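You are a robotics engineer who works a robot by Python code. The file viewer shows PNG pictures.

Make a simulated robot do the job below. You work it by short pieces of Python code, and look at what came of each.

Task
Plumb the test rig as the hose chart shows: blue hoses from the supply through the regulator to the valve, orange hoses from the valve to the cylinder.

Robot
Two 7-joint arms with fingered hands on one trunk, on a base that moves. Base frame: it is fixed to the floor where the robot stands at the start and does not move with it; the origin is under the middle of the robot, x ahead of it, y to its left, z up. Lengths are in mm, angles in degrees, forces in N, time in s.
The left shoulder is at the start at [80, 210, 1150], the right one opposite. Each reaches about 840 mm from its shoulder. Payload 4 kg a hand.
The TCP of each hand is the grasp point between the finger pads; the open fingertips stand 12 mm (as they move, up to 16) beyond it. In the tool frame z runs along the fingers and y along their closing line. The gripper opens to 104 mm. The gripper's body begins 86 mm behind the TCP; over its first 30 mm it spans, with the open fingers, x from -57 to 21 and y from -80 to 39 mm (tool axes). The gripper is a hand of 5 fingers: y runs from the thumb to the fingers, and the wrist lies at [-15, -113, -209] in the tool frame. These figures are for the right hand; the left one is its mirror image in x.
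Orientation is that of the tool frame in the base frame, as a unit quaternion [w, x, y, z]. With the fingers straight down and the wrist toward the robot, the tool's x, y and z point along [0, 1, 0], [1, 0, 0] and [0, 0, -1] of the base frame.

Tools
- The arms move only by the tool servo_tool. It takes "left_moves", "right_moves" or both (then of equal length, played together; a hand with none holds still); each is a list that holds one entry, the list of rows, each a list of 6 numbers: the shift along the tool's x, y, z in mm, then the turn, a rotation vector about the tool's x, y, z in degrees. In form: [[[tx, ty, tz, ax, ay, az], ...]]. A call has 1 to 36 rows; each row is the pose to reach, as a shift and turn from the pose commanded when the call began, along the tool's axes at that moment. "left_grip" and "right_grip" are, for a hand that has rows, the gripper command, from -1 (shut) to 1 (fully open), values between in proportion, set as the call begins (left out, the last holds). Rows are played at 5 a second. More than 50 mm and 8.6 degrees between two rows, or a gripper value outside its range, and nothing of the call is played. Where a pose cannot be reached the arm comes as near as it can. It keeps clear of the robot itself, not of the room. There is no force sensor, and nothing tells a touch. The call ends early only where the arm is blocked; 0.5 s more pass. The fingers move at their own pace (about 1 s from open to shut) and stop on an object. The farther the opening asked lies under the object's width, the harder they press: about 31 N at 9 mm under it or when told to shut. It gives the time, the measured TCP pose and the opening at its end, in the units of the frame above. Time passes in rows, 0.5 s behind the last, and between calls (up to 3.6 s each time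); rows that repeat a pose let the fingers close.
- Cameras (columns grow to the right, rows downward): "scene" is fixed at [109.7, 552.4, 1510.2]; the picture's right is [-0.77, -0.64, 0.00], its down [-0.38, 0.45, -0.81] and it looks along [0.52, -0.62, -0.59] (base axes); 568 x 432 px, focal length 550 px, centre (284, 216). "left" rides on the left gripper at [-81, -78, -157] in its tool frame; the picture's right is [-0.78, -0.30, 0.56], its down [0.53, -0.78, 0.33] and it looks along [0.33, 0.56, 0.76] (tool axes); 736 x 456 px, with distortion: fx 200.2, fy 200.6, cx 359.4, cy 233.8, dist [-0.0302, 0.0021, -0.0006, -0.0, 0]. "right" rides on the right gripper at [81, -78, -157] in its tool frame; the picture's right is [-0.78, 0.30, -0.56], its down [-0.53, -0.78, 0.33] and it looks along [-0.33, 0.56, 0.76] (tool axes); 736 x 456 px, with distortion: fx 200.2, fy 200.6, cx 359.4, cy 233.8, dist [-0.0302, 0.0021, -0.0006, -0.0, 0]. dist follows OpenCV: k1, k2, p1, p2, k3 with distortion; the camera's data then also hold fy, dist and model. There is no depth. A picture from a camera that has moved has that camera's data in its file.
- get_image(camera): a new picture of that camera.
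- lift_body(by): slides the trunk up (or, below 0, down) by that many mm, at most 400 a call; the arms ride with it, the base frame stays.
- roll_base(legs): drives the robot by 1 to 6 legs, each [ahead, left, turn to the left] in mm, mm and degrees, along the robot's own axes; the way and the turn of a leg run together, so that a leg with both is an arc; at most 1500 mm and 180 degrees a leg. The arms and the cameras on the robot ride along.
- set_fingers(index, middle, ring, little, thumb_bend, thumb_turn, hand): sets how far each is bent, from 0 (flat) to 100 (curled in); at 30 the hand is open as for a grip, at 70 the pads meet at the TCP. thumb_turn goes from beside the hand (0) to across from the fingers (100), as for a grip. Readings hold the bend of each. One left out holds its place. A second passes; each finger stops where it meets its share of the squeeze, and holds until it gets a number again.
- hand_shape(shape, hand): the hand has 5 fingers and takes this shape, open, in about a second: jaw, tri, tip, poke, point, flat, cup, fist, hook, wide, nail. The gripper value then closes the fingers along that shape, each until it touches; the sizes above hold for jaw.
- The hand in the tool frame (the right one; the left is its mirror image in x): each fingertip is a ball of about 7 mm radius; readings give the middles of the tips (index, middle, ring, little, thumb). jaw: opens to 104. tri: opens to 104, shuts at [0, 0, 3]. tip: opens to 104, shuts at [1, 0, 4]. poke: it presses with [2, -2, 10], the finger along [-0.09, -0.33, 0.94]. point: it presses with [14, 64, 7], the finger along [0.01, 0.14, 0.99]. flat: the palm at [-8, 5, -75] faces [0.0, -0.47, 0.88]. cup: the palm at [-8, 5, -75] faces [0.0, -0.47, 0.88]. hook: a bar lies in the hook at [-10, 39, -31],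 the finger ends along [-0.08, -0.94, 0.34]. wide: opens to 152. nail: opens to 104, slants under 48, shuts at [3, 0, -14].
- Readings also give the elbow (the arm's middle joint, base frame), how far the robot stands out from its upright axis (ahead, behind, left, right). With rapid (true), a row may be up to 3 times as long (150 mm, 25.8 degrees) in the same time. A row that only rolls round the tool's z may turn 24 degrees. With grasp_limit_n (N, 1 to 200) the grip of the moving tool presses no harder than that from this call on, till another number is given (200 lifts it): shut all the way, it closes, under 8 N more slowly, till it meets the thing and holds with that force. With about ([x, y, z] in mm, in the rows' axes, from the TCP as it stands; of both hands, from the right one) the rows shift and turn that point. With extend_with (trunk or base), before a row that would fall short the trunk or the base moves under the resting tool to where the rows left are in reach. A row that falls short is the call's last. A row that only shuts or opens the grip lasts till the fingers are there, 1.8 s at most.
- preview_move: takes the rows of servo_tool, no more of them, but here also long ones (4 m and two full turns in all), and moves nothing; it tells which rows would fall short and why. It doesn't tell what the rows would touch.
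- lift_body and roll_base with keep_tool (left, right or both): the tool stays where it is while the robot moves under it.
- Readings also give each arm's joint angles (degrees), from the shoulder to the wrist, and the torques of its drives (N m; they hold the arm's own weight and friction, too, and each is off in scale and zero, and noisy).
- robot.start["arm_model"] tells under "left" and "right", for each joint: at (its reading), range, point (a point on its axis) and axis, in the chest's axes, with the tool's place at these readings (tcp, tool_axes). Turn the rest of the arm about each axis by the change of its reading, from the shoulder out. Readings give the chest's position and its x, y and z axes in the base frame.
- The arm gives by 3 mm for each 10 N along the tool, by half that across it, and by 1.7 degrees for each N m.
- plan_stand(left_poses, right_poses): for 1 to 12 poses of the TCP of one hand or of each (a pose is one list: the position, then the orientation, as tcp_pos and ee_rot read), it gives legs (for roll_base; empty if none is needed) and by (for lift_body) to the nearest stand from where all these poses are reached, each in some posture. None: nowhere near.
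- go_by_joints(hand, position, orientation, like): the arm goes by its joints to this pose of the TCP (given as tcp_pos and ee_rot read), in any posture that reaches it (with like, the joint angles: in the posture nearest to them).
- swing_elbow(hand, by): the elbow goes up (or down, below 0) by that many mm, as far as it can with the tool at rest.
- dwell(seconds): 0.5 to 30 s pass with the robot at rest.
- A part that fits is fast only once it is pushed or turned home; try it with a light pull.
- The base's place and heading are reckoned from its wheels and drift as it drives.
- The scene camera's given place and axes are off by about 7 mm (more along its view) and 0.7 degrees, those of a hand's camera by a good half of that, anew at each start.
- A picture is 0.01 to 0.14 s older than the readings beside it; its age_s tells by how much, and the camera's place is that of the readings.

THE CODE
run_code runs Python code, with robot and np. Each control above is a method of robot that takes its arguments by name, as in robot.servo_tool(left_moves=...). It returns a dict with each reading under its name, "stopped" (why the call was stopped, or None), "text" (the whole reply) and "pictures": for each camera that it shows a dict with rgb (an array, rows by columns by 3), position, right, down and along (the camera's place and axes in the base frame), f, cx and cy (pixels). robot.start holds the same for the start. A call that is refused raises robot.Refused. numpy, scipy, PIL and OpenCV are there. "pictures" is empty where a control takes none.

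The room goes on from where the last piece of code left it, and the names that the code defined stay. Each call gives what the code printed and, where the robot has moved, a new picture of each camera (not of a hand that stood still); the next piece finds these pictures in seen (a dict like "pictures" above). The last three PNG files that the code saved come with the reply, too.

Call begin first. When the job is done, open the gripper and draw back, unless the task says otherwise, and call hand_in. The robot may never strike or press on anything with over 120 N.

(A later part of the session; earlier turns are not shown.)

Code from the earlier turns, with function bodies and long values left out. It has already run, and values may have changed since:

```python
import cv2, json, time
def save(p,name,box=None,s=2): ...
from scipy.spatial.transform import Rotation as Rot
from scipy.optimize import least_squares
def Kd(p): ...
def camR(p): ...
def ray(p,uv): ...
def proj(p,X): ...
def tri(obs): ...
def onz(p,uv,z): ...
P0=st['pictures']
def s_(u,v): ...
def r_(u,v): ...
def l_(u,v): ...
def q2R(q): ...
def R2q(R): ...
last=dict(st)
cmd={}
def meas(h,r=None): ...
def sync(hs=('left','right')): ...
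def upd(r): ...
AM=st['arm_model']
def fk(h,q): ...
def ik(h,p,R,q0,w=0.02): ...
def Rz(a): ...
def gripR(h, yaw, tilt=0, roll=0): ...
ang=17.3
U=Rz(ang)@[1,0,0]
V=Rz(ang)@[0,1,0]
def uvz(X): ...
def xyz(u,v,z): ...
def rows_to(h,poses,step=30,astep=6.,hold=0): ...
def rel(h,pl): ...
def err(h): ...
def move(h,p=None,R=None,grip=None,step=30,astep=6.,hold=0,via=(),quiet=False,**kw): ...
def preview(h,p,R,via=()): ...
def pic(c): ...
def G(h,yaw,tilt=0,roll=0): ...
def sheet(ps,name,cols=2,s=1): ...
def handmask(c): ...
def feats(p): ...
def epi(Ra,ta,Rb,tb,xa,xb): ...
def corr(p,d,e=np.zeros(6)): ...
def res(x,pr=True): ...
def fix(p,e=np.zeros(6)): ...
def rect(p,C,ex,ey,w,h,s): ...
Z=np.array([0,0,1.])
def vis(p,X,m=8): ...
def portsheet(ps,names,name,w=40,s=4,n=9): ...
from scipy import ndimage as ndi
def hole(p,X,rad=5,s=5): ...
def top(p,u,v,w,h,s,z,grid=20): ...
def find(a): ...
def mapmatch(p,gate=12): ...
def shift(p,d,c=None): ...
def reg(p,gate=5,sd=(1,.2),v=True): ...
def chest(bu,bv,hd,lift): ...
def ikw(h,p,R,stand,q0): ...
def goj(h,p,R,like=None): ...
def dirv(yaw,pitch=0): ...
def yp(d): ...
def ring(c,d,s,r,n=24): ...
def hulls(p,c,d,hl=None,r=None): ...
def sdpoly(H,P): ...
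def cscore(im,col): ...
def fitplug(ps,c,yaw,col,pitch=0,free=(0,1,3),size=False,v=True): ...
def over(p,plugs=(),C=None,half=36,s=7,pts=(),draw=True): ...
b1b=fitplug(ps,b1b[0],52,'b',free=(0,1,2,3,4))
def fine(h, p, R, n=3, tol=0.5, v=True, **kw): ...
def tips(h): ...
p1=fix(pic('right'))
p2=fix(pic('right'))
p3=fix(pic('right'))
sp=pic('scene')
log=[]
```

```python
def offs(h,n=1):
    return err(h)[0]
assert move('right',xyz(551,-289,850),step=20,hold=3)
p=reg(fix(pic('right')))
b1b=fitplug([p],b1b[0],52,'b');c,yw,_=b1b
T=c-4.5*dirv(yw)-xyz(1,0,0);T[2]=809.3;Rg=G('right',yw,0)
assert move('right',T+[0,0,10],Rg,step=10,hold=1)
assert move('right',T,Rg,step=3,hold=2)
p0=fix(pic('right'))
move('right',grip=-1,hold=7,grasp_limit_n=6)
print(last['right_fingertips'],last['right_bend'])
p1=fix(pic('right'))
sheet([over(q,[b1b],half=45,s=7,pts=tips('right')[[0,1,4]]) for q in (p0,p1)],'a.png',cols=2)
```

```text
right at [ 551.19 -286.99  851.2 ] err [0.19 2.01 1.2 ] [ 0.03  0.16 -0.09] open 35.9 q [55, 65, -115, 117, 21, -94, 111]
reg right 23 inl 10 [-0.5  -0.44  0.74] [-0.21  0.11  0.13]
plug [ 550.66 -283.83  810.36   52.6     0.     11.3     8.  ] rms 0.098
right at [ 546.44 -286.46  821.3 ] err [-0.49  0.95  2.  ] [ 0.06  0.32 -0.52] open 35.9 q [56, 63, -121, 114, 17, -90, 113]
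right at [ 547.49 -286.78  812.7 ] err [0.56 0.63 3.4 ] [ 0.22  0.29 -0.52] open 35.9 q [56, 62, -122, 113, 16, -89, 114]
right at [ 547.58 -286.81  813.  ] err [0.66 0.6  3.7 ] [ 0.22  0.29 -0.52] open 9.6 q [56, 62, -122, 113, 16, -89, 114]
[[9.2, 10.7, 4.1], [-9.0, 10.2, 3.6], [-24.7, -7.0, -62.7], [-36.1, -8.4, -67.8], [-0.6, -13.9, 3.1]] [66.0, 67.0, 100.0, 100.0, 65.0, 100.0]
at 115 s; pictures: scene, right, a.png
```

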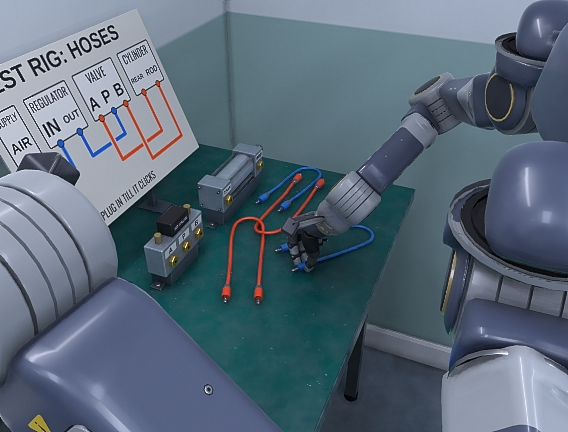

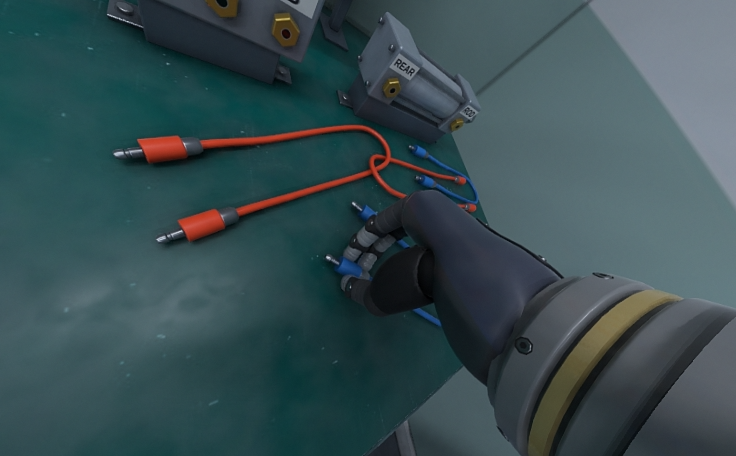

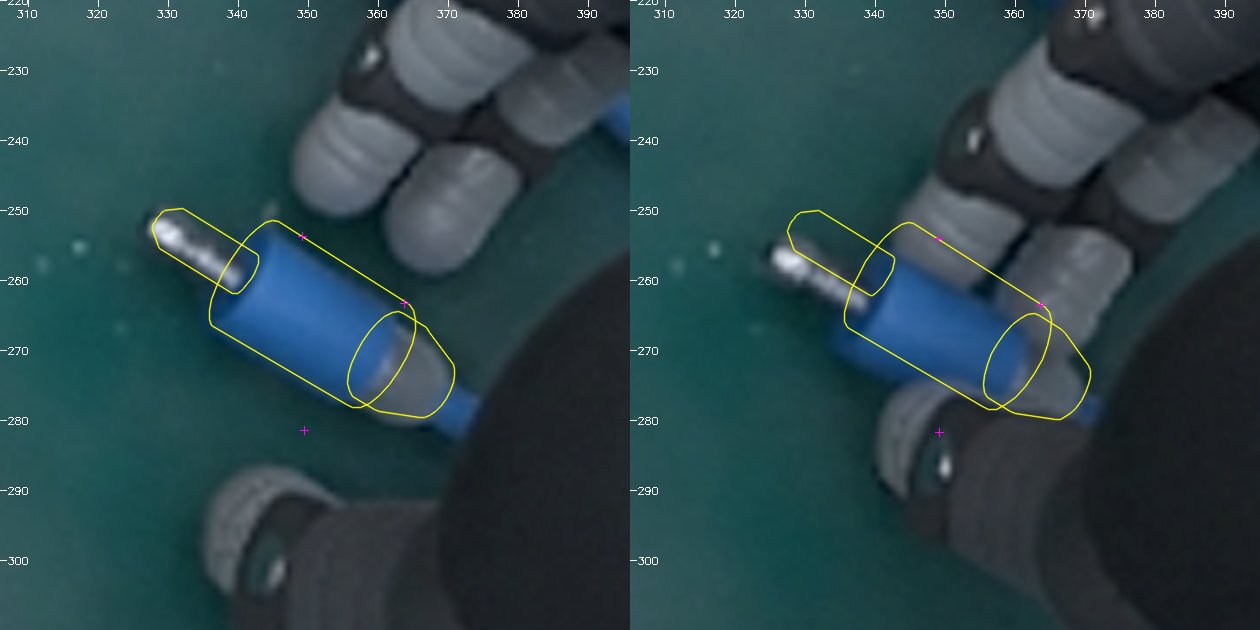

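```python
move('right',cmd['right'][0]+[0,0,20],step=4,hold=3)
print(last['right_fingertips'],last['right_bend'])
p3=fix(pic('right'));sp=pic('scene')
sheet([over(p3,C=meas('right')[0],half=45,s=7,pts=tips('right')[[0,1,4]]),over(sp,C=meas('right')[0],half=45,s=7)],'a.png',cols=2)
```

```text
right at [ 547.63 -287.67  830.4 ] err [ 0.71 -0.26  1.1 ] [ 0.22  0.29 -0.52] open 8.6 q [56, 63, -119, 115, 18, -92, 112]
[[9.2, 10.7, 4.1], [-9.0, 10.2, 3.6], [-25.5, -4.8, -66.3], [-37.1, -6.2, -71.7], [-0.6, -13.9, 3.1]] [67.0, 67.0, 100.0, 100.0, 66.0, 100.0]
at 116 s; pictures: scene, right, a.png
```

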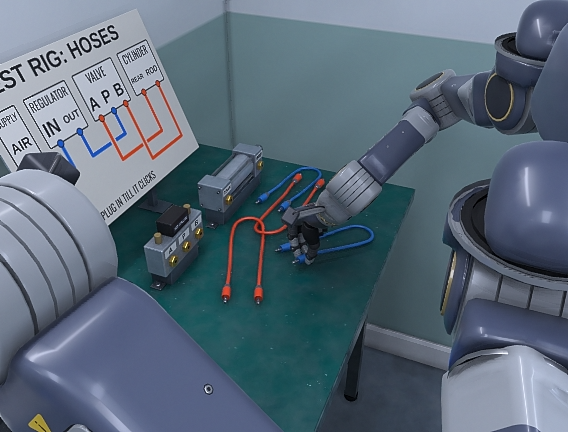

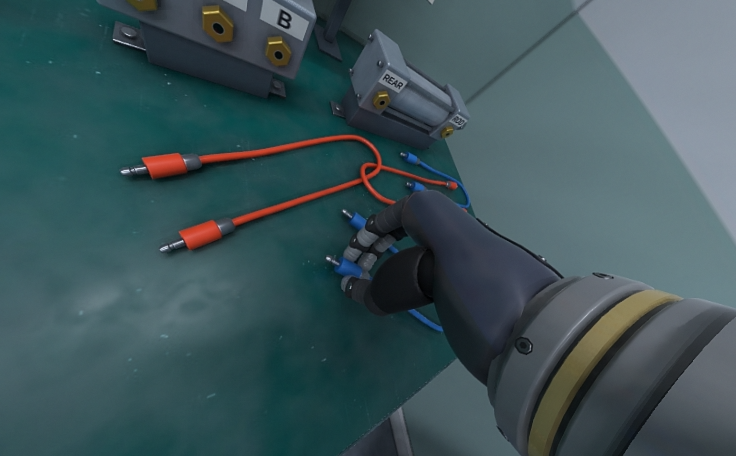

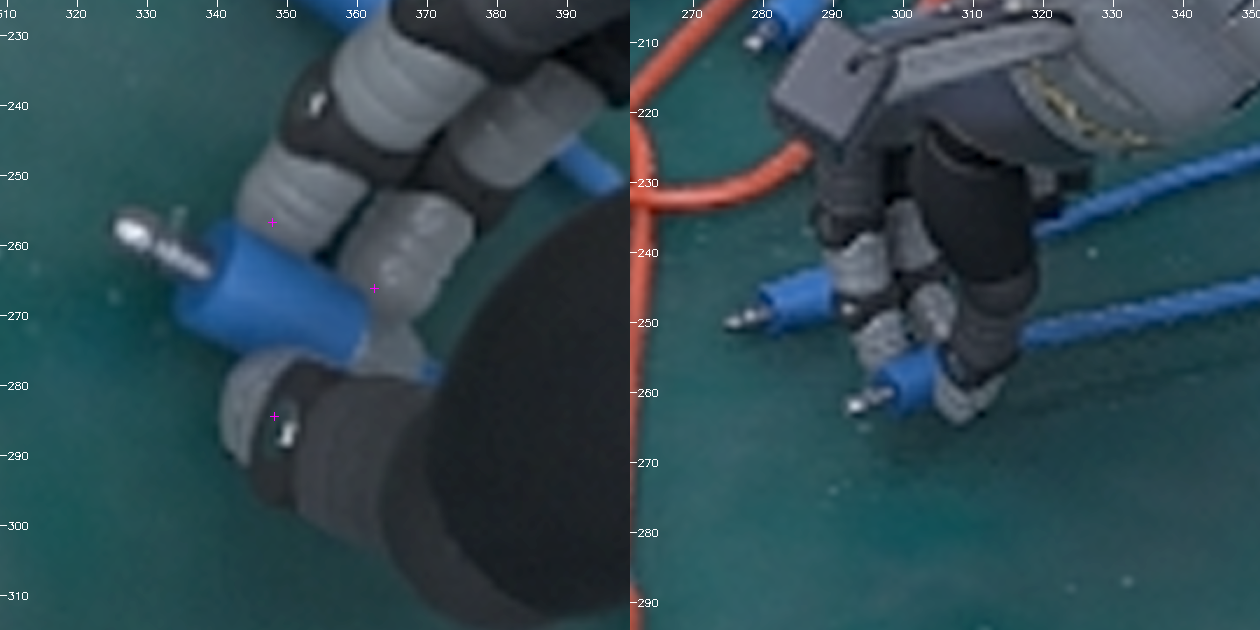

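```python
ims=[]
for F_ in (10,16,24,200):
    move('right',grip=-1,hold=5,grasp_limit_n=F_,quiet=True)
    print(F_,last['right_opening'],last['right_fingertips'],last['right_bend'])
    q=fix(pic('right'));ims.append(over(q,C=meas('right')[0],half=35,s=7,pts=tips('right')[[0,1,4]]))
    if last['right_opening']<5:break
sheet(ims,'a.png',cols=2)
```

```text
10 8.6 [[10.1, 11.5, 4.0], [-7.4, 11.6, 4.6], [-25.5, -4.8, -66.3], [-37.1, -6.2, -71.7], [-0.3, -13.1, 3.1]] [67.0, 67.0, 100.0, 100.0, 66.0, 100.0]
16 7.2 [[8.9, 11.6, 3.6], [-8.5, 9.4, 4.2], [-25.5, -4.8, -66.3], [-37.1, -6.2, -71.7], [-0.3, -13.1, 3.1]] [67.0, 68.0, 100.0, 100.0, 66.0, 100.0]
24 5.4 [[10.1, 9.7, 4.0], [-7.0, 10.2, 4.0], [-25.5, -4.8, -66.3], [-37.1, -6.2, -71.7], [-0.1, -11.7, 2.9]] [67.0, 67.0, 100.0, 100.0, 66.0, 100.0]
200 7.0 [[8.9, 10.5, 3.7], [-14.1, 6.7, 1.9], [-25.5, -4.8, -66.3], [-37.1, -6.2, -71.7], [2.6, -12.5, 2.7]] [66.0, 70.0, 100.0, 100.0, 66.0, 100.0]
at 122 s; pictures: scene, a.png
```

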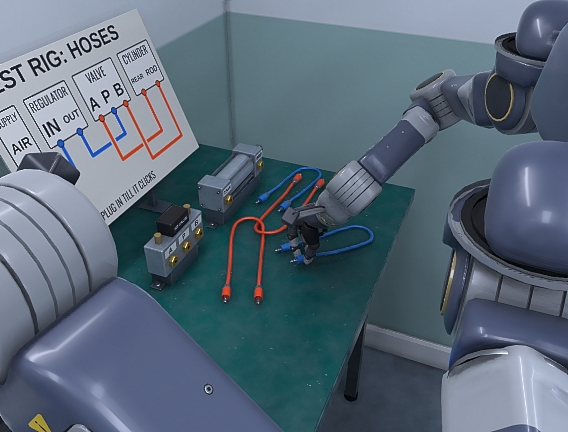

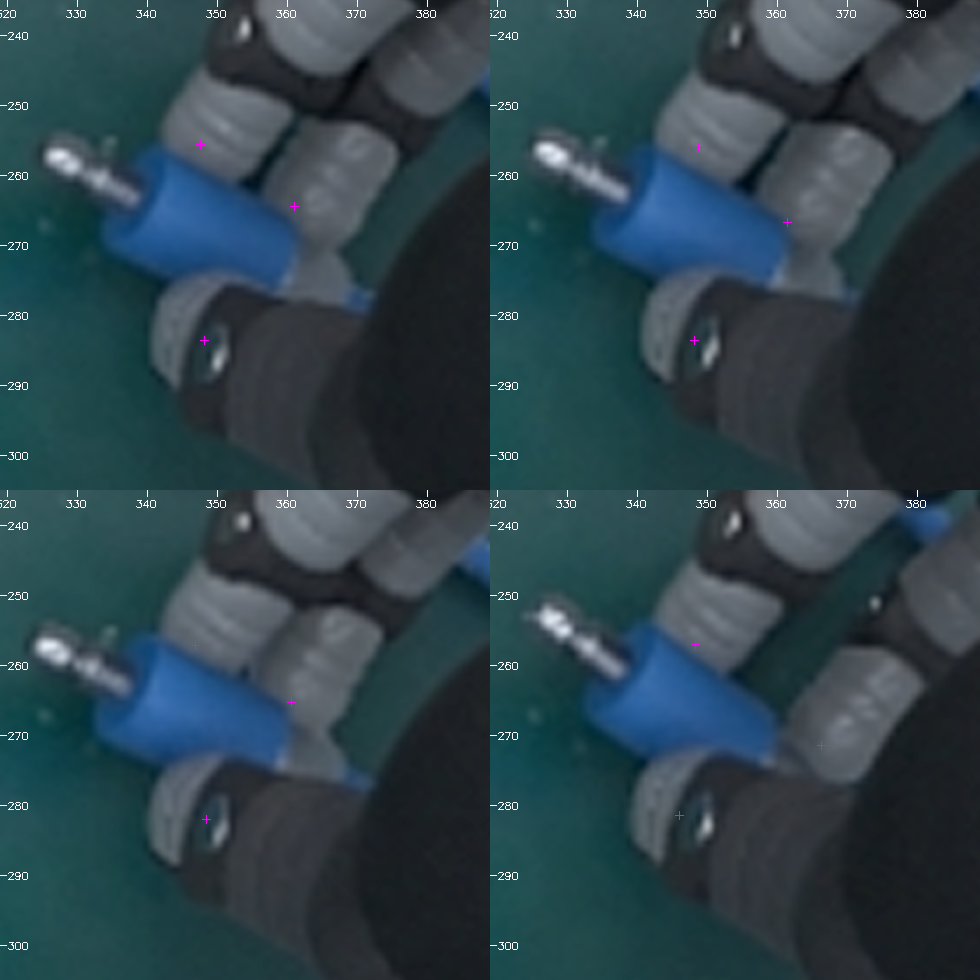

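```python
assert move('right',xyz(550,-280,980),step=15,hold=3)
q=fix(pic('right'));sp=pic('scene')
print(last['right_opening'],last['right_fingertips'])
sheet([over(q,C=meas('right')[0],half=35,s=8,pts=tips('right')[[0,1,4]]),over(sp,C=xyz(550,-330,880),half=93,s=3)],'a.png',cols=2)
```

```text
right at [ 551.14 -279.75  981.  ] err [1.14 0.25 1.  ] [-0.04  0.25 -0.01] open 4.5 q [49, 87, -94, 127, 51, -104, 112]
4.5 [[9.8, 10.3, 3.9], [-7.9, 8.1, 2.5], [-25.5, -4.8, -66.3], [-37.1, -6.2, -71.7], [0.8, -12.2, 2.8]]
at 125 s; pictures: scene, right, a.png
```

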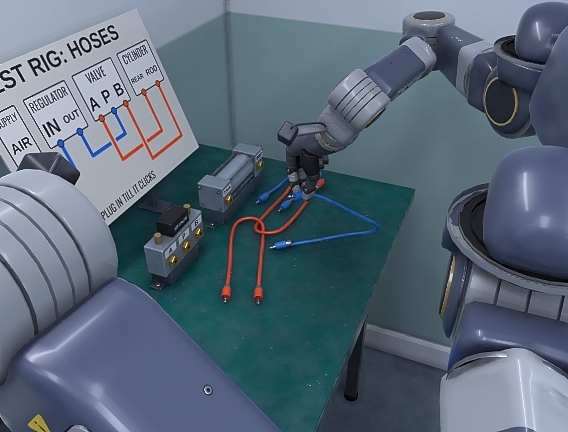

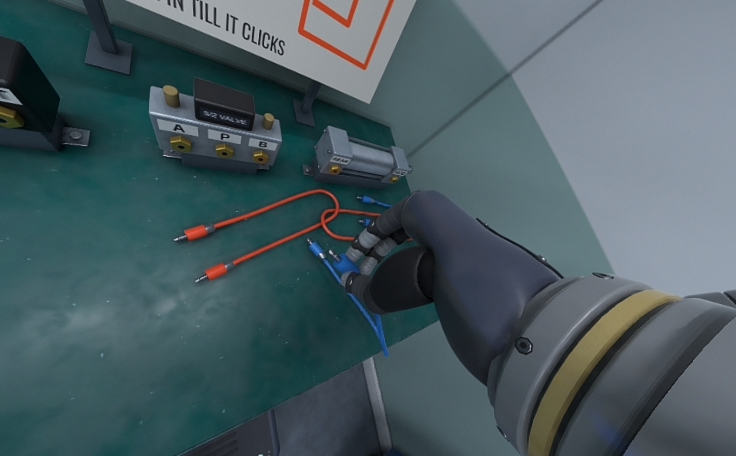

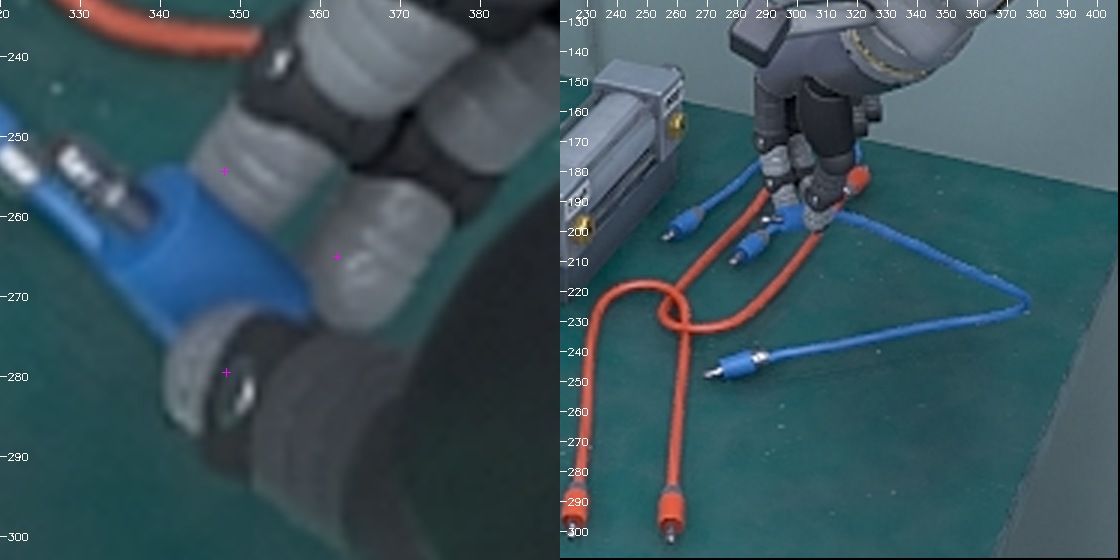

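```python
assert move('right',xyz(490,-290,960),G('right',65),step=15,hold=1)
assert move('right',xyz(490,-170,930),G('right',75),step=15,hold=3)
print(last['right_opening'],last['right_fingertips'],uvz(np.array(last['right_elbow'])))
```

```text
right at [ 492.63 -287.71  962.4 ] err [2.63 2.29 2.4 ] [ 0.11  0.4  -0.49] open 0.1 q [60, 90, -105, 141, 43, -93, 110]
right at [ 492.36 -168.85  931.  ] err [2.36 1.15 1.  ] [-0.16 -0.17 -0.52] open 0.1 q [28, 79, -109, 131, 37, -104, 120]
0.1 [[8.2, 2.3, 2.0], [-9.3, 1.0, 2.2], [-25.5, -3.6, -64.3], [-37.4, -4.9, -69.6], [-0.2, 2.5, -0.3]] [ 480.76 -435.78 1164.5 ]
at 131 s; pictures: scene, right
```

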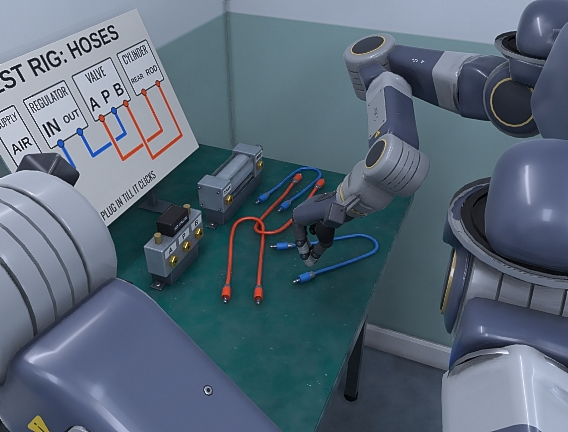

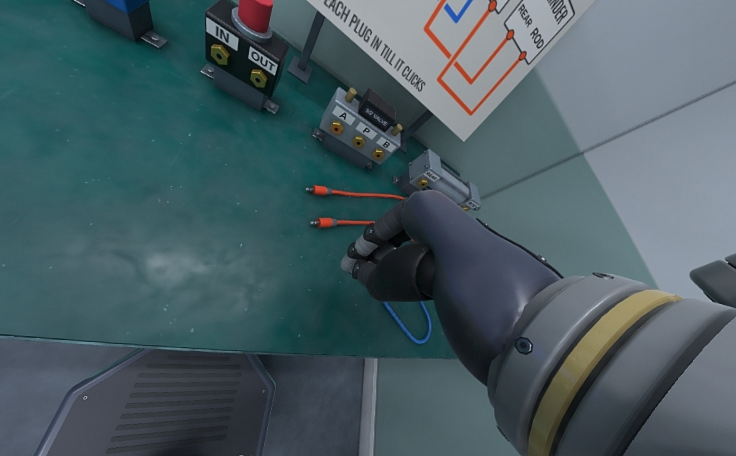

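```python
ZT=801.5
MNT={}
for h in('right','left'):
    sx=1 if h=='right' else -1
    rr=np.array([-0.7771,0.2963*sx,-0.5553*sx]);dd=np.array([-0.5347*sx,-0.7762,0.334]);aa=np.array([-0.332*sx,0.5565,0.7616])
    MNT[h]=(np.array([81.*sx,-78.2,-157.5]),camR(dict(right=rr,down=dd,along=aa)))
def chestnow():return np.array(last['chest position']),np.array(last['chest axes']).T
def handsph(h,p,R):
    sx=1 if h=='right' else -1
    L=np.array([[0,0,-5,26],[-8,15,-45,38],[0,-25,-45,28],[-17,0,-90,46],[-17,-45,-120,48],[-15,-75,-160,50],[-15,-113,-209,58],[81,-78,-157,30],[45,-78,-160,18]],float);L[:,0]*=sx
    return p+L[:,:3]@R.T,L[:,3]
def armsph(h,q,ch=None):
    c,C=ch or chestnow();p,R,pts=fk(h,q);p=C@p+c;R=C@R;S_,E_,W_=[C@pts[i]+c for i in(1,3,5)]
    a,r=handsph(h,p,R)
    b=[S_+(E_-S_)*t for t in(.5,.75,1)]+[E_+(W_-E_)*t for t in(.25,.5,.75,1)]
    return np.vstack([a,b]),np.r_[r,[62]*3,[56]*4],p,R
def envclear(P,r):
    u=P@U;v=P@V;z=P[:,2]
    def box(lo,hi):
        d=np.maximum(np.array(lo)-np.c_[u,v,z],np.c_[u,v,z]-np.array(hi));return np.linalg.norm(np.maximum(d,0),axis=1)+np.minimum(d.max(1),0)
    ds=[box((408,-665,0),(1100,2000,ZT+15)),box((745,-570,0),(830,190,900)),box((755,-45,0),(815,60,950)),box((765,145,0),(1100,180,1000)),v+850,
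        np.maximum((825+(z-900)*.4-u)*.93,np.maximum(v-130,-500-v))]
    return np.min(ds,0)-r
def camof(h,p,R):
    t,Q=MNT[h];Rc=R@Q;d=dict(P0[h]);d['position']=p+R@t;d['right'],d['down'],d['along']=Rc.T;d['cam']=h;return d
HM={h:ndi.distance_transform_edt(np.pad(handmask(h)>0,1))[1:-1,1:-1] for h in('left','right')}
def lookplan(h,X,Cdes,other=None,n=12,marg=35,show=3,seed=0,q0=None):
    o='left' if h=='right' else 'right';rg=np.array(AM[h]['range']);mid=rg.mean(1);hw=(rg[:,1]-rg[:,0])/2
    OS=other or [armsph(o,last[o+'_joint angles'])[:2]];OP=np.vstack([a for a,b in OS]);Or=np.concatenate([b for a,b in OS])
    c,C=chestnow();t,Q=MNT[h];sx=1 if h=='right' else -1
    def f(q):
        P,r,p,R=armsph(h,q);cp=p+R@t;x=(R@Q).T@(X-cp);x/=np.linalg.norm(x)
        want=np.array([-0.55*sx,-0.12,0.83]);a=np.degrees(np.arccos(np.clip(x@want/np.linalg.norm(want),-1,1)))
        cl=envclear(P,r);co=(np.linalg.norm(P[:,None]-OP[None],axis=2)-r[:,None]-Or[None]).min(1)
        tr_=np.linalg.norm((P-c)[:,:2],axis=1)-r-130
        return np.r_[(cp-Cdes)*.3,max(0,a-14)*5,a*.1,np.maximum(marg-cl,0)*3,np.maximum(marg+15-co,0)*3,np.maximum(20-tr_,0),np.maximum(abs(q-mid)-(hw-12),0)*2,(q-mid)/hw*4]
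    rs=np.random.RandomState(seed);out=[]
    for i in range(n):
        s=np.clip(np.array(last[h+'_joint angles'] if q0 is None else q0,float),rg[:,0]+1,rg[:,1]-1) if i==0 else mid+hw*rs.uniform(-.8,.8,7)
        r=least_squares(f,s,bounds=(rg[:,0],rg[:,1]),max_nfev=50);out.append((r.cost,i,r.x))
    out.sort(key=lambda a:a[0]);res_=[]
    for cst,i,q in out[:show]:
        P,r,p,R=armsph(h,q);cm=camof(h,p,R)
        print(i,'cost %.0f'%cst,np.round(q).astype(int).tolist(),'tcp',uvz(p).round(),'cam',uvz(cm['position']).round(),'px',proj(cm,X).round(),'env %.0f'%envclear(P,r).min(),'elbow',uvz(P[11]).round())
        res_.append((p,R,q))
    return res_
assert move('right',xyz(540,-290,880),G('right',60),grip=-0.3,step=20,hold=3)
p=reg(fix(pic('right')));save(top(p,560,-330,300,260,3,810),'a.png',s=1)
lp=lookplan('left',xyz(530,-280,812),xyz(600,-130,860))
```

```text
right at [ 539.73 -289.81  881.8 ] err [-0.27  0.19  1.8 ] [-0.21  0.27 -0.37] open 35.4 q [53, 83, -120, 125, 31, -85, 117]
reg right 54 inl 34 [0.61 0.01 0.58] [-0.05 -0.01 -0.29]
1 cost 95 [-8, 38, -35, 48, -66, 49, 51] tcp [ 676. -269.  882.] cam [ 568. -109.  882.] px [535. 146.] env 35 elbow [394. 129. 967.]
10 cost 166 [-42, 10, 12, 83, -106, 91, -50] tcp [ 418. -250.  911.] cam [ 549. -111.  882.] px [518. 150.] env 34 elbow [245. 115. 915.]
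6 cost 202 [-14, 34, -23, 56, 85, -45, -106] tcp [ 679. -268.  875.] cam [ 555. -124.  906.] px [539. 145.] env 36 elbow [373. 110. 955.]
at 135 s; pictures: scene, right, a.png
```

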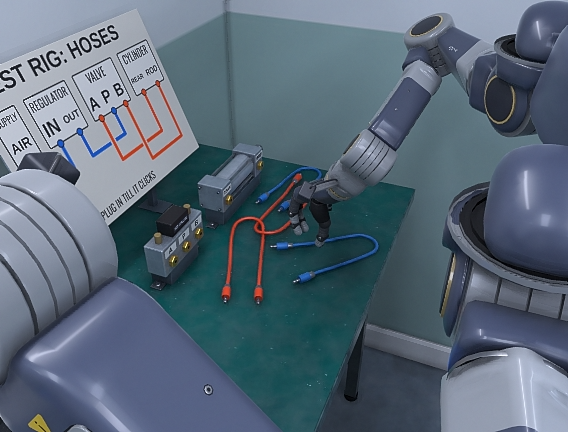

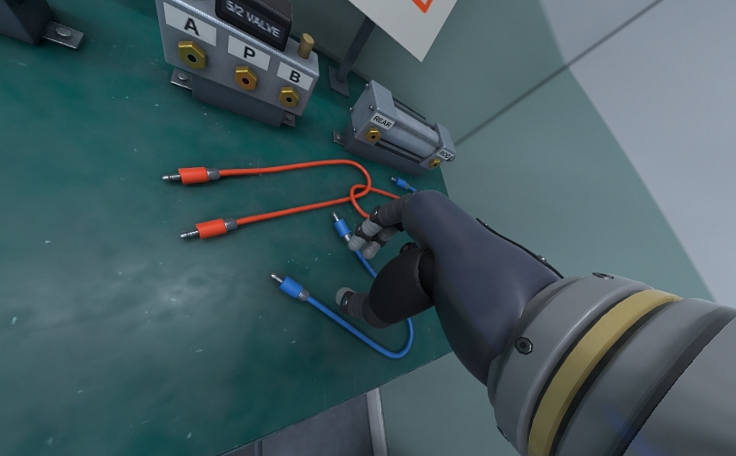

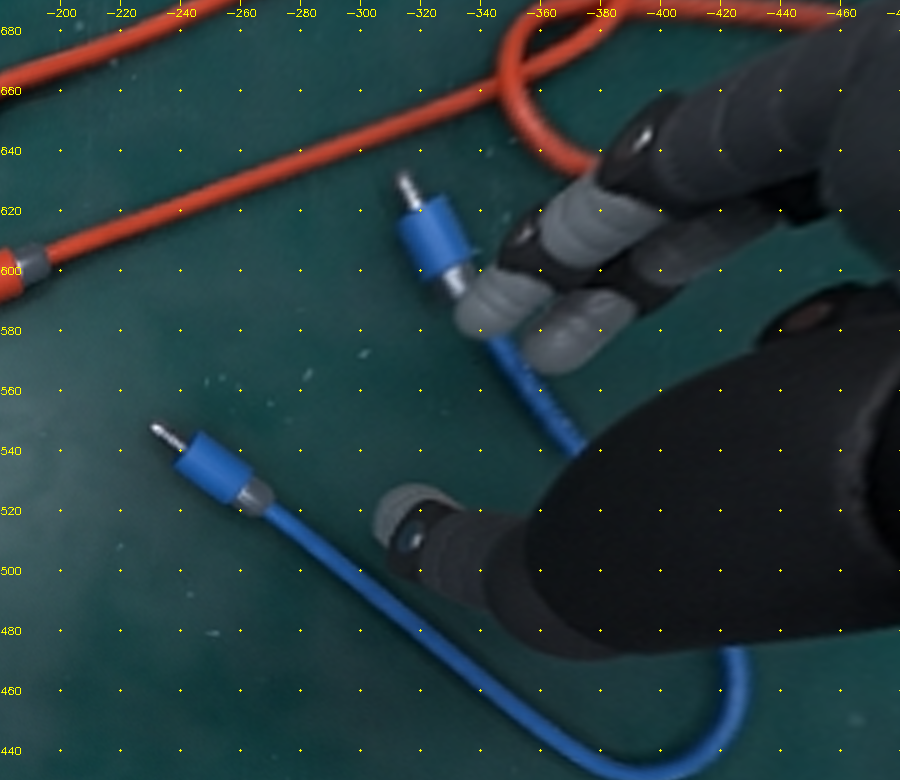

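```python
b1b=fitplug([p],xyz(535,-251,810.5),53,'b');c,yw,_=b1b
T=c-3*dirv(yw)-xyz(1,0.5,0);T[2]=809.3;Rg=G('right',yw,0)
assert move('right',T+[0,0,30],Rg,step=15,hold=1)
lp=lookplan('left',c,c+dirv(yw)*150+[0,0,50],n=10)
```

```text
plug [ 534.05 -250.3   810.5    53.56    0.     11.3     8.  ] rms 0.077
right at [ 533.46 -252.77  839.9 ] err [2.19 0.44 0.6 ] [ 0.03  0.16 -0.33] open 35.4 q [43, 72, -122, 118, 27, -94, 127]
1 cost 134 [-9, 44, -41, 40, -63, 53, 51] tcp [ 674. -277.  874.] cam [ 582. -107.  884.] px [540. 147.] env 35 elbow [420. 125. 988.]
5 cost 271 [-12, 36, -27, 55, 88, -48, -112] tcp [ 677. -266.  874.] cam [ 562. -112.  902.] px [540. 147.] env 35 elbow [383. 117. 961.]
2 cost 273 [7, 60, -95, 55, -13, 25, 40] tcp [ 677. -263.  874.] cam [ 561. -109.  900.] px [536. 145.] env 35 elbow [ 478.  193. 1064.]
at 136 s; pictures: scene, right
```

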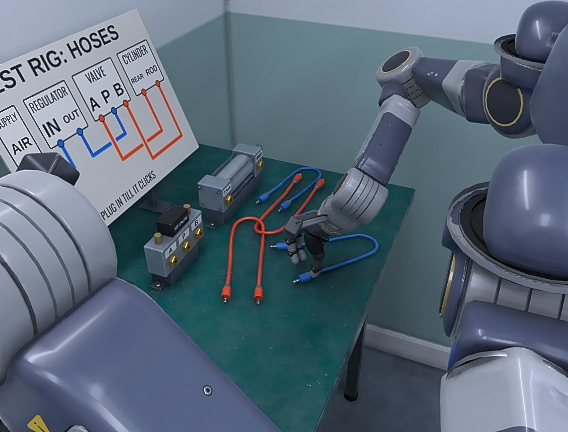

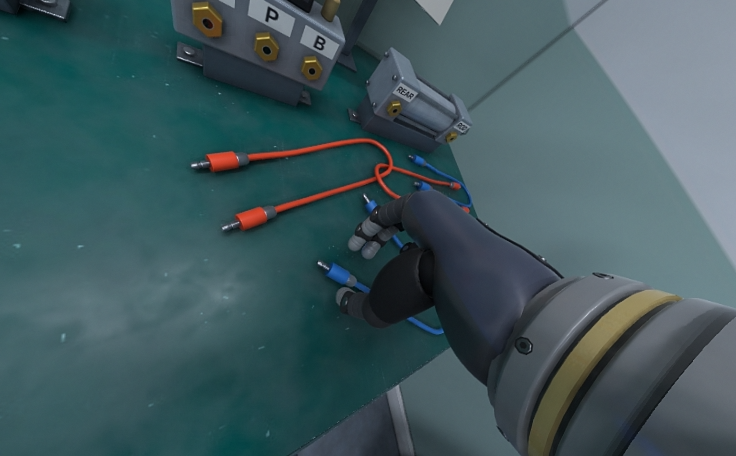

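```python
def ikc(h,p,R,q0,ch=None):
    c,C=ch or chestnow();rg=np.array(AM[h]['range']);q0=np.clip(np.array(q0,float),rg[:,0]+.5,rg[:,1]-.5);pl=C.T@(p-c);Rl=C.T@R
    def f(q):
        pp,RR,_=fk(h,q);return np.r_[pp-pl,Rot.from_matrix(RR.T@Rl).as_rotvec()*300,(q-q0)*.02]
    r=least_squares(f,q0,bounds=(rg[:,0],rg[:,1]),max_nfev=60);return r.x,np.linalg.norm(r.fun[:6])
def clear(h,q):
    o='left' if h=='right' else 'right';OP,Or,_,_=armsph(o,last[o+'_joint angles']);P,r,_,_=armsph(h,q)
    return envclear(P,r).min(),(np.linalg.norm(P[:,None]-OP[None],axis=2)-r[:,None]-Or[None]).min()
def jpath(h,q1):
    q0=np.array(last[h+'_joint angles']);return np.min([clear(h,q0+(q1-q0)*t) for t in np.linspace(0,1,25)],0)
def cpath(h,poses,q=None):
    q=np.array(last[h+'_joint angles'] if q is None else q);o=[];em=0
    for p,R in poses:
        q,e=ikc(h,p,R,q);o.append(clear(h,q));em=max(em,e)
    return np.min(o,0),round(em,1),np.round(q).astype(int).tolist()
pL,RL,qL=lp[0];via=pL+xyz(-40,220,130)
qv,e=ikc('left',via,RL,qL);print(qv,e,jpath('left',qv),cpath('left',[(via+(pL-via)*t,RL) for t in np.linspace(0,1,8)],qv))
```

```text
[ 31.83  35.02 -42.    82.66 -78.    79.17  80.63] 0.011654415035693992 [91.89 85.92] (array([34.9 , 49.81]), np.float64(0.0), [-10, 43, -37, 40, -66, 54, 51])
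at 136 s; pictures: none, as the robot has not moved
```

```python
goj('left',via,RL,qv)
assert move('left',pL+[0,0,10],RL,step=25,hold=2,via=[(pL+[0,0,50],RL)])
print(clear('left',last['left_joint angles']))
assert move('right',T+[0,0,10],Rg,step=10,hold=1)
assert move('right',T,Rg,step=3,hold=2)
l0=fix(pic('left'));t0=tips('right')[[0,1,4]]
move('right',grip=-1,hold=7,grasp_limit_n=6)
print(last['right_fingertips'],last['right_bend'])
l1=fix(pic('left'));t1=tips('right')[[0,1,4]]
sheet([over(q,[b1b],half=50,s=7,pts=t) for q,t in ((l0,t0),(l1,t1))],'a.png',cols=2)
```

```text
left goj [ 634.72  -57.14 1003.  ] q [48, 54, -79, 83, -49, 60, 70] elbow [ 368.1   332.06 1036.7 ]
left at [ 675.07 -276.66  886.8 ] err [0.7  0.58 2.47] [-0.05  0.03  0.22] open 36.0 q [0, 50, -65, 45, -42, 46, 48]
(np.float64(40.39317517185843), np.float64(52.97776604008581))
right at [ 533.14 -252.46  822.1 ] err [1.87 0.75 2.8 ] [ 0.19  0.13 -0.23] open 35.4 q [42, 69, -125, 115, 24, -92, 128]
right at [ 533.69 -254.41  812.8 ] err [ 2.42 -1.2   3.5 ] [ 0.19  0.13 -0.39] open 36.4 q [42, 68, -126, 114, 23, -91, 128]
right at [ 533.46 -254.13  812.7 ] err [ 2.19 -0.92  3.4 ] [ 0.12  0.23 -0.23] open 11.5 q [42, 68, -126, 114, 23, -91, 128]
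[[7.6, 10.3, 4.1], [-8.1, 11.3, 4.3], [-25.1, -6.4, -61.1], [-35.9, -6.4, -67.4], [0.3, -15.4, 3.0]] [67.0, 67.0, 99.0, 100.0, 64.0, 100.0]
at 150 s; pictures: scene, right, left, a.png
```

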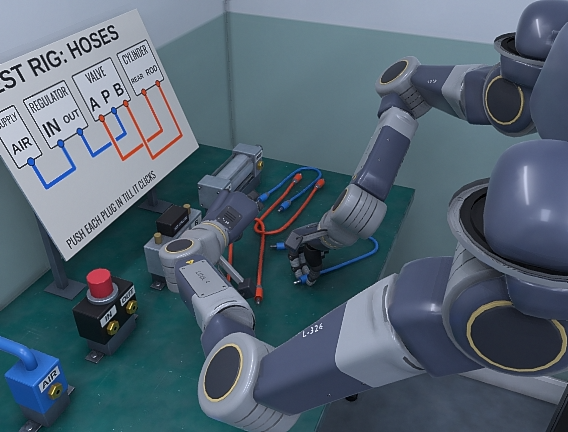

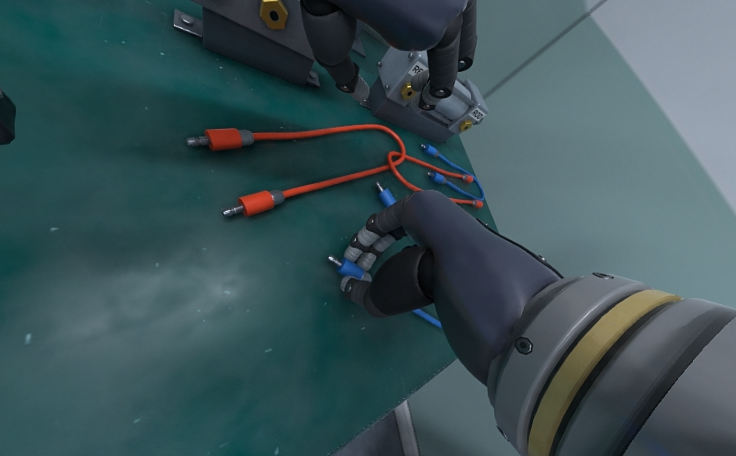

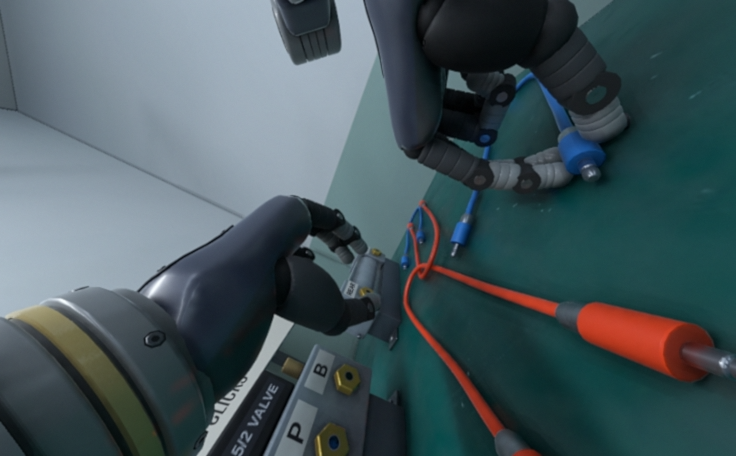

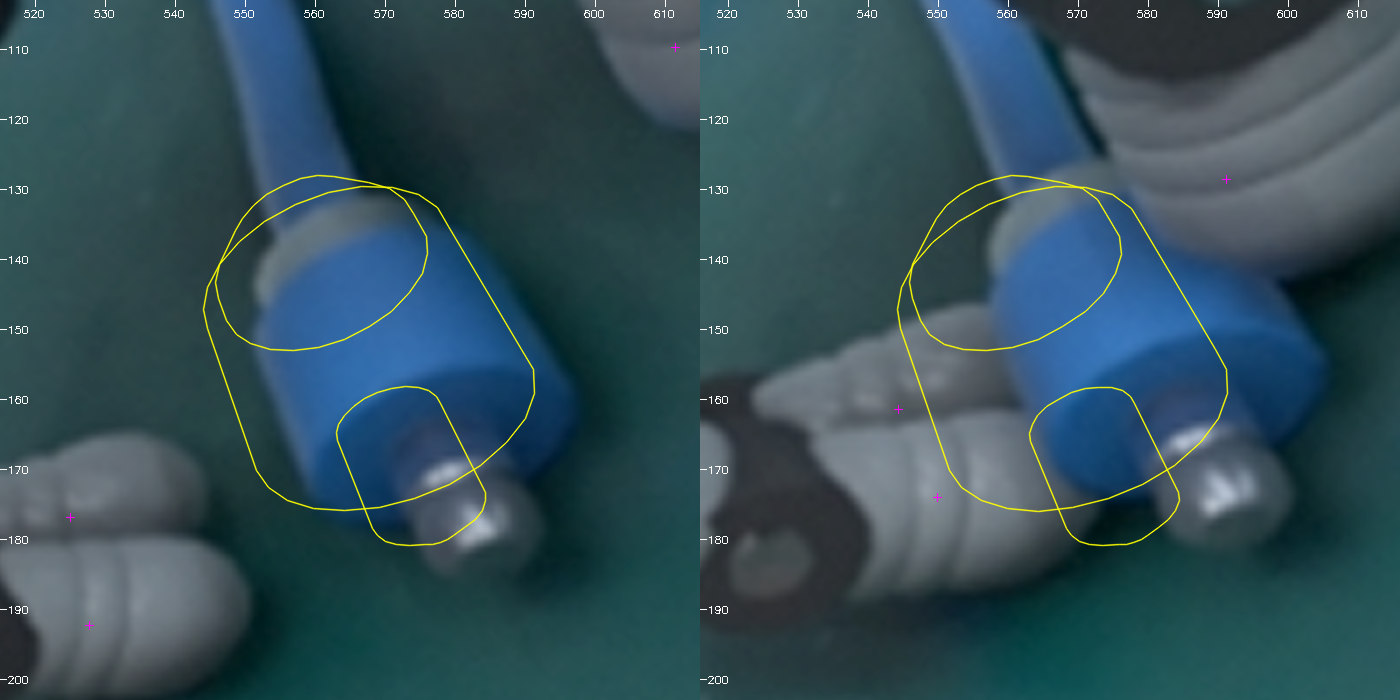

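```python
def virt(p,C,w=80,s=8,plugs=(),pts=(),up=Z,h=None):
    h=h or w;d=C-p['position'];D=np.linalg.norm(d);a=d/D;ex=np.cross(a,up);ex/=np.linalg.norm(ex);ey=np.cross(a,ex)
    im=rect(p,C,ex,ey,w,h,s);im=(255*(im/255.)**0.8).astype(np.uint8)
    vc=dict(position=p['position'],right=ex,down=ey,along=a,f=D*s,cx=w*s/2-.5,cy=h*s/2-.5)
    for c,yw,pt in plugs:
        for H in hulls(vc,c,dirv(yw,pt)):cv2.polylines(im,[np.round(H).astype(np.int32)],True,(255,255,0),1,cv2.LINE_AA)
    for X in pts:cv2.drawMarker(im,tuple(int(a) for a in proj(vc,X)),(255,0,255),cv2.MARKER_CROSS,9,1)
    virt.cam=vc
    return im
lr=reg(l1,gate=12,sd=(3,.5))
sheet([virt(q,c+[0,0,20],110,6,pts=t) for q,t in ((l0,t0),(l1,t1))],'a.png',cols=2)
```

```text
few matches 4
at 150 s; pictures: a.png
```

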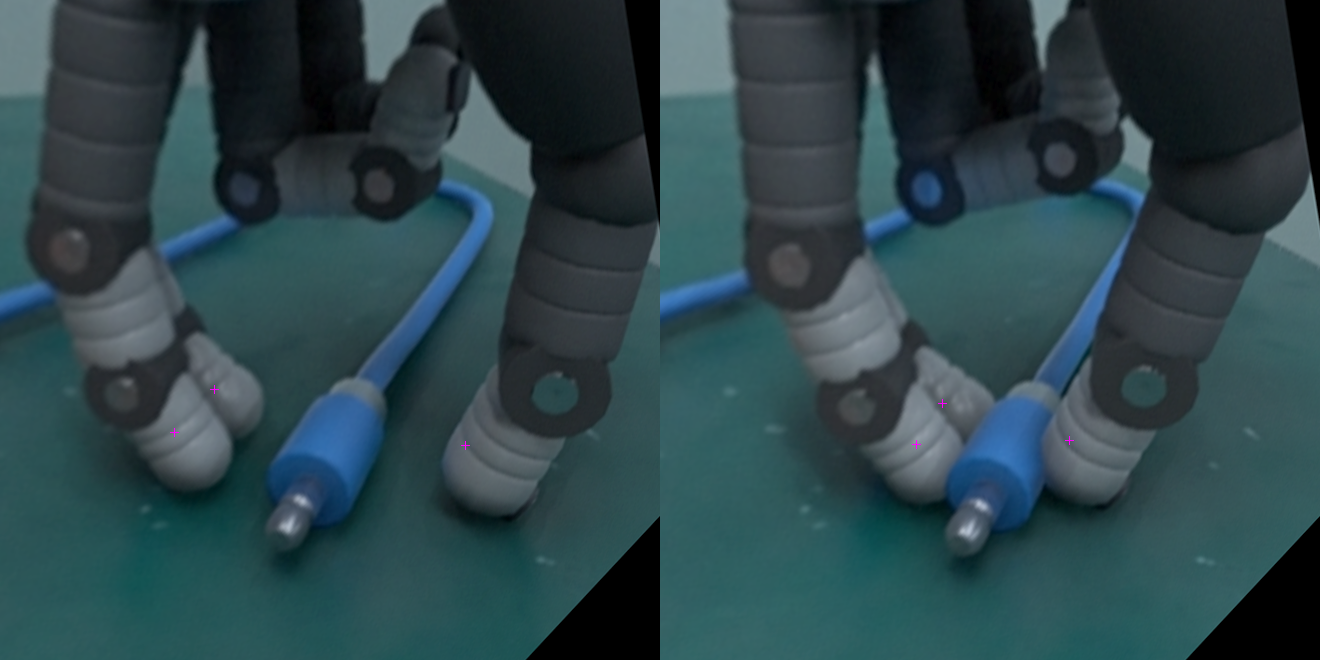

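```python
move('right',cmd['right'][0]+[0,0,15],grip=-1,step=4,hold=1,grasp_limit_n=9)
l2=fix(pic('left'));t2=tips('right')[[0,1,4]]
assert move('left',via,RL,step=35,via=[(pL+[0,0,50],RL)])
goj('left',xyz(560,420,1150),G('left',-70,10),[91,80,-51,102,78,-92,27])
print(last['right_opening'])
assert move('right',xyz(500,-150,830),G('right',70),step=15,hold=1)
sheet([virt(l2,c+[0,0,20],110,6,pts=t2)],'a.png',cols=1)
```

```text
right at [ 531.91 -254.07  827.7 ] err [ 0.64 -0.86  3.4 ] [ 0.03  0.16 -0.23] open 11.6 q [42, 70, -124, 116, 25, -93, 128]
left at [ 638.4   -57.44 1003.6 ] err [ 4.03 -0.2  -0.73] [-0.05  0.13  0.18] open 36.0 q [47, 54, -78, 82, -49, 60, 70]
left goj [ 559.41  420.68 1149.9 ] q [95, 88, -59, 93, 87, -83, 19] elbow [ 173.48  435.93 1201.6 ]
10.0
right at [ 500.52 -149.4   831.1 ] err [0.52 0.6  1.1 ] [-0.08  0.24 -0.54] open 10.0 q [24, 64, -121, 115, 22, -98, 125]
at 161 s; pictures: scene, right, left, a.png
```

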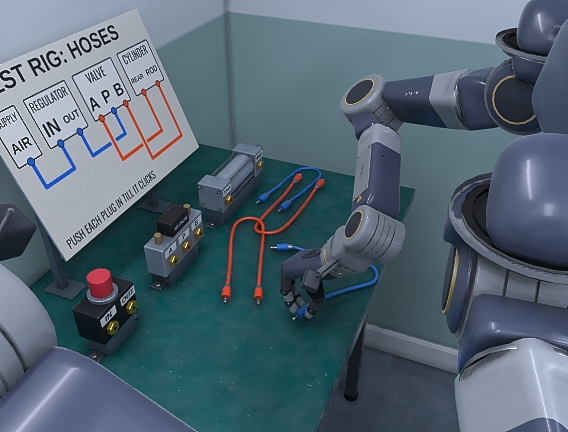

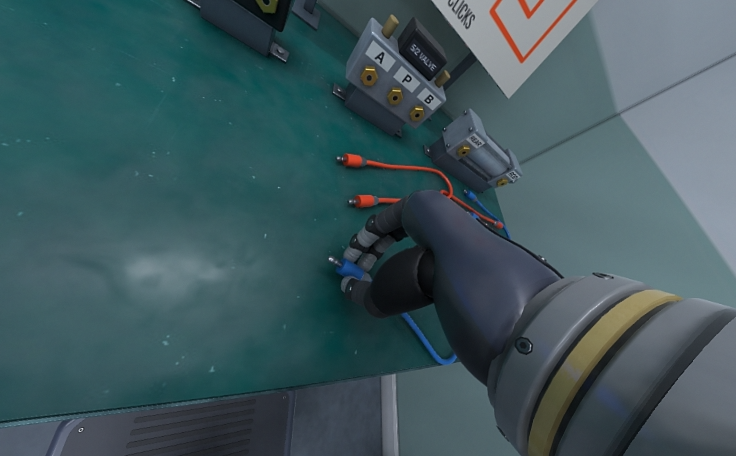

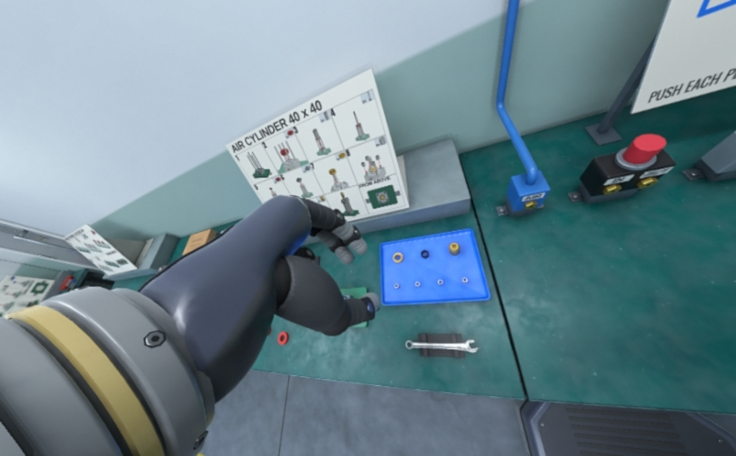

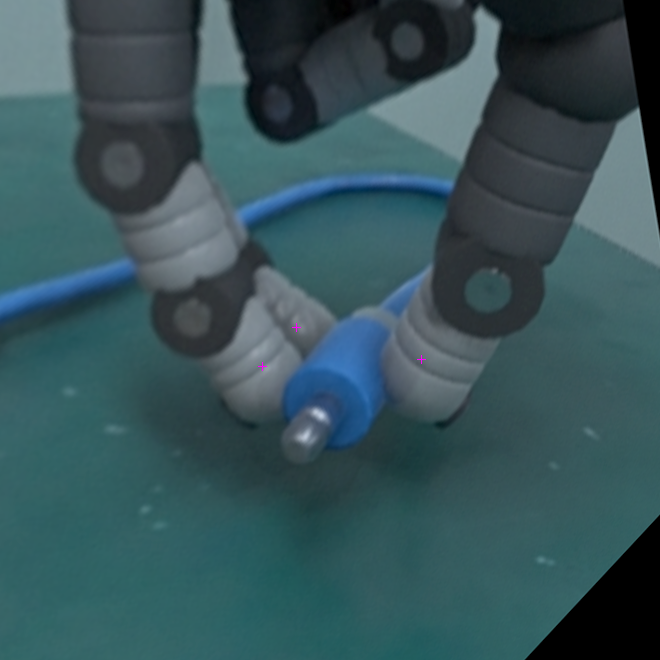

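```python
W=[np.eye(3),np.zeros(3)];raw=dict(last)
def applyW():
    Rw,tw=W
    for k,v in raw.items():
        if k.endswith('_tcp_pos') or k.endswith('_elbow') or k=='chest position':last[k]=Rw@np.array(v,float)+tw
        elif k.endswith('_ee_rot'):last[k]=R2q(Rw@q2R(v))
        elif k=='chest axes':last[k]=np.array(v)@Rw.T
        else:last[k]=v
def upd(r):
    for k,v in r.items():
        if k!='pictures':raw[k]=v
    applyW()
    if r.get('stopped'):print('STOPPED:',r['stopped'])
    return r
def pic(c):
    p=dict(robot.get_image(camera=c)['pictures'][c]);p['cam']=c
    if c!='scene':
        p['tcp']=meas(c);Rw,tw=W;R=Rw@camR(p);p['position']=Rw@p['position']+tw;p['right'],p['down'],p['along']=R.T
    return p
def goj(h,p,R,like=None):
    Rw,tw=W;a=dict(hand=h,position=[float(x) for x in Rw.T@(p-tw)],orientation=R2q(Rw.T@R))
    if like is not None:a['like']=[float(x) for x in like]
    r=upd(robot.go_by_joints(**a));cmd[h]=(np.array(p,float),R)
    if np.linalg.norm(err(h)[0])>6:sync([h])
    print(h,'goj',uvz(meas(h)[0]),'q',np.round(r[h+'_joint angles']).astype(int).tolist(),'elbow',uvz(np.array(last[h+'_elbow'])).round())
def stand():
    x,y,hd=raw['robot x, y, heading'];b=uvz(W[0]@[x,y,0]+W[1]);return np.array([b[0],b[1],hd+np.degrees(np.arctan2(W[0][1,0],W[0][0,0]))-ang])
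def roll(u,v,hd=0):
    s=stand();d=Rz(-s[2])@[u-s[0],v-s[1],0];dh=hd-s[2]
    legs=[[float(d[0]),float(d[1]),0.]] if abs(dh)<1.5 else [[float(d[0]),float(d[1]),0.],[0.,0.,float(dh)]]
    r=upd(robot.roll_base(legs=legs));sync();print('stand',stand())
def reloc(ps=None,gates=(25,8,4)):
    ps=ps or [fix(pic('left')),fix(pic('right'))];c=np.mean([p['position'] for p in ps],0);d=np.zeros(3)
    D=lambda d:np.r_[d[0],d[1],0,0,0,d[2]]
    for g in gates:
        ms=[mapmatch(shift(p,D(d),c),g) for p in ps]
        def f(d):return np.concatenate([(proj(shift(p,D(d),c),X)-uv).ravel() for p,(X,uv) in zip(ps,ms) if len(X)>1]+[d/[20,20,2]])
        d=least_squares(f,d,loss='cauchy',f_scale=g/6).x
    e=f(d)[:-3];Q=Rz(d[2]);t=c-Q@c+np.r_[d[:2],0]
    print('reloc n',[len(m[0]) for m in ms],'d',uvz(np.r_[d[:2],0])[:2],d[2].round(2),'med',np.median(abs(e)).round(2))
    W[1]=Q@W[1]+t;W[0]=Q@W[0];applyW()
    for h in cmd:cmd[h]=(Q@cmd[h][0]+t,Q@cmd[h][1])
    return [shift(p,D(d),c) for p in ps]
assert move('left',xyz(540,260,1180),G('left',-70,10))
assert move('right',xyz(560,-100,835),G('right',55),step=15)
roll(170,330)
ps=reloc();print(last['right_opening'],uvz(meas('right')[0]),last['right_joint angles'])
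```

```text
left at [ 541.29  259.26 1178.6 ] err [ 1.29 -0.74 -1.4 ] [-0.08 -0.07  0.03] open 35.9 q [89, 96, -54, 118, 89, -89, 53]
right at [ 560.66 -100.57  835.8 ] err [ 0.66 -0.57  0.8 ] [ 0.02  0.16 -0.03] open 9.4 q [10, 61, -104, 95, 30, -102, 126]
stand [165.39 341.36   0.8 ]
reloc n [16, 6] d [ 2.   -6.91] -0.02 med 0.46
9.4 [585.84 309.14 835.5 ] [10.1, 60.7, -104.0, 94.8, 29.4, -102.5, 125.8]
at 168 s; pictures: scene, right, left
```

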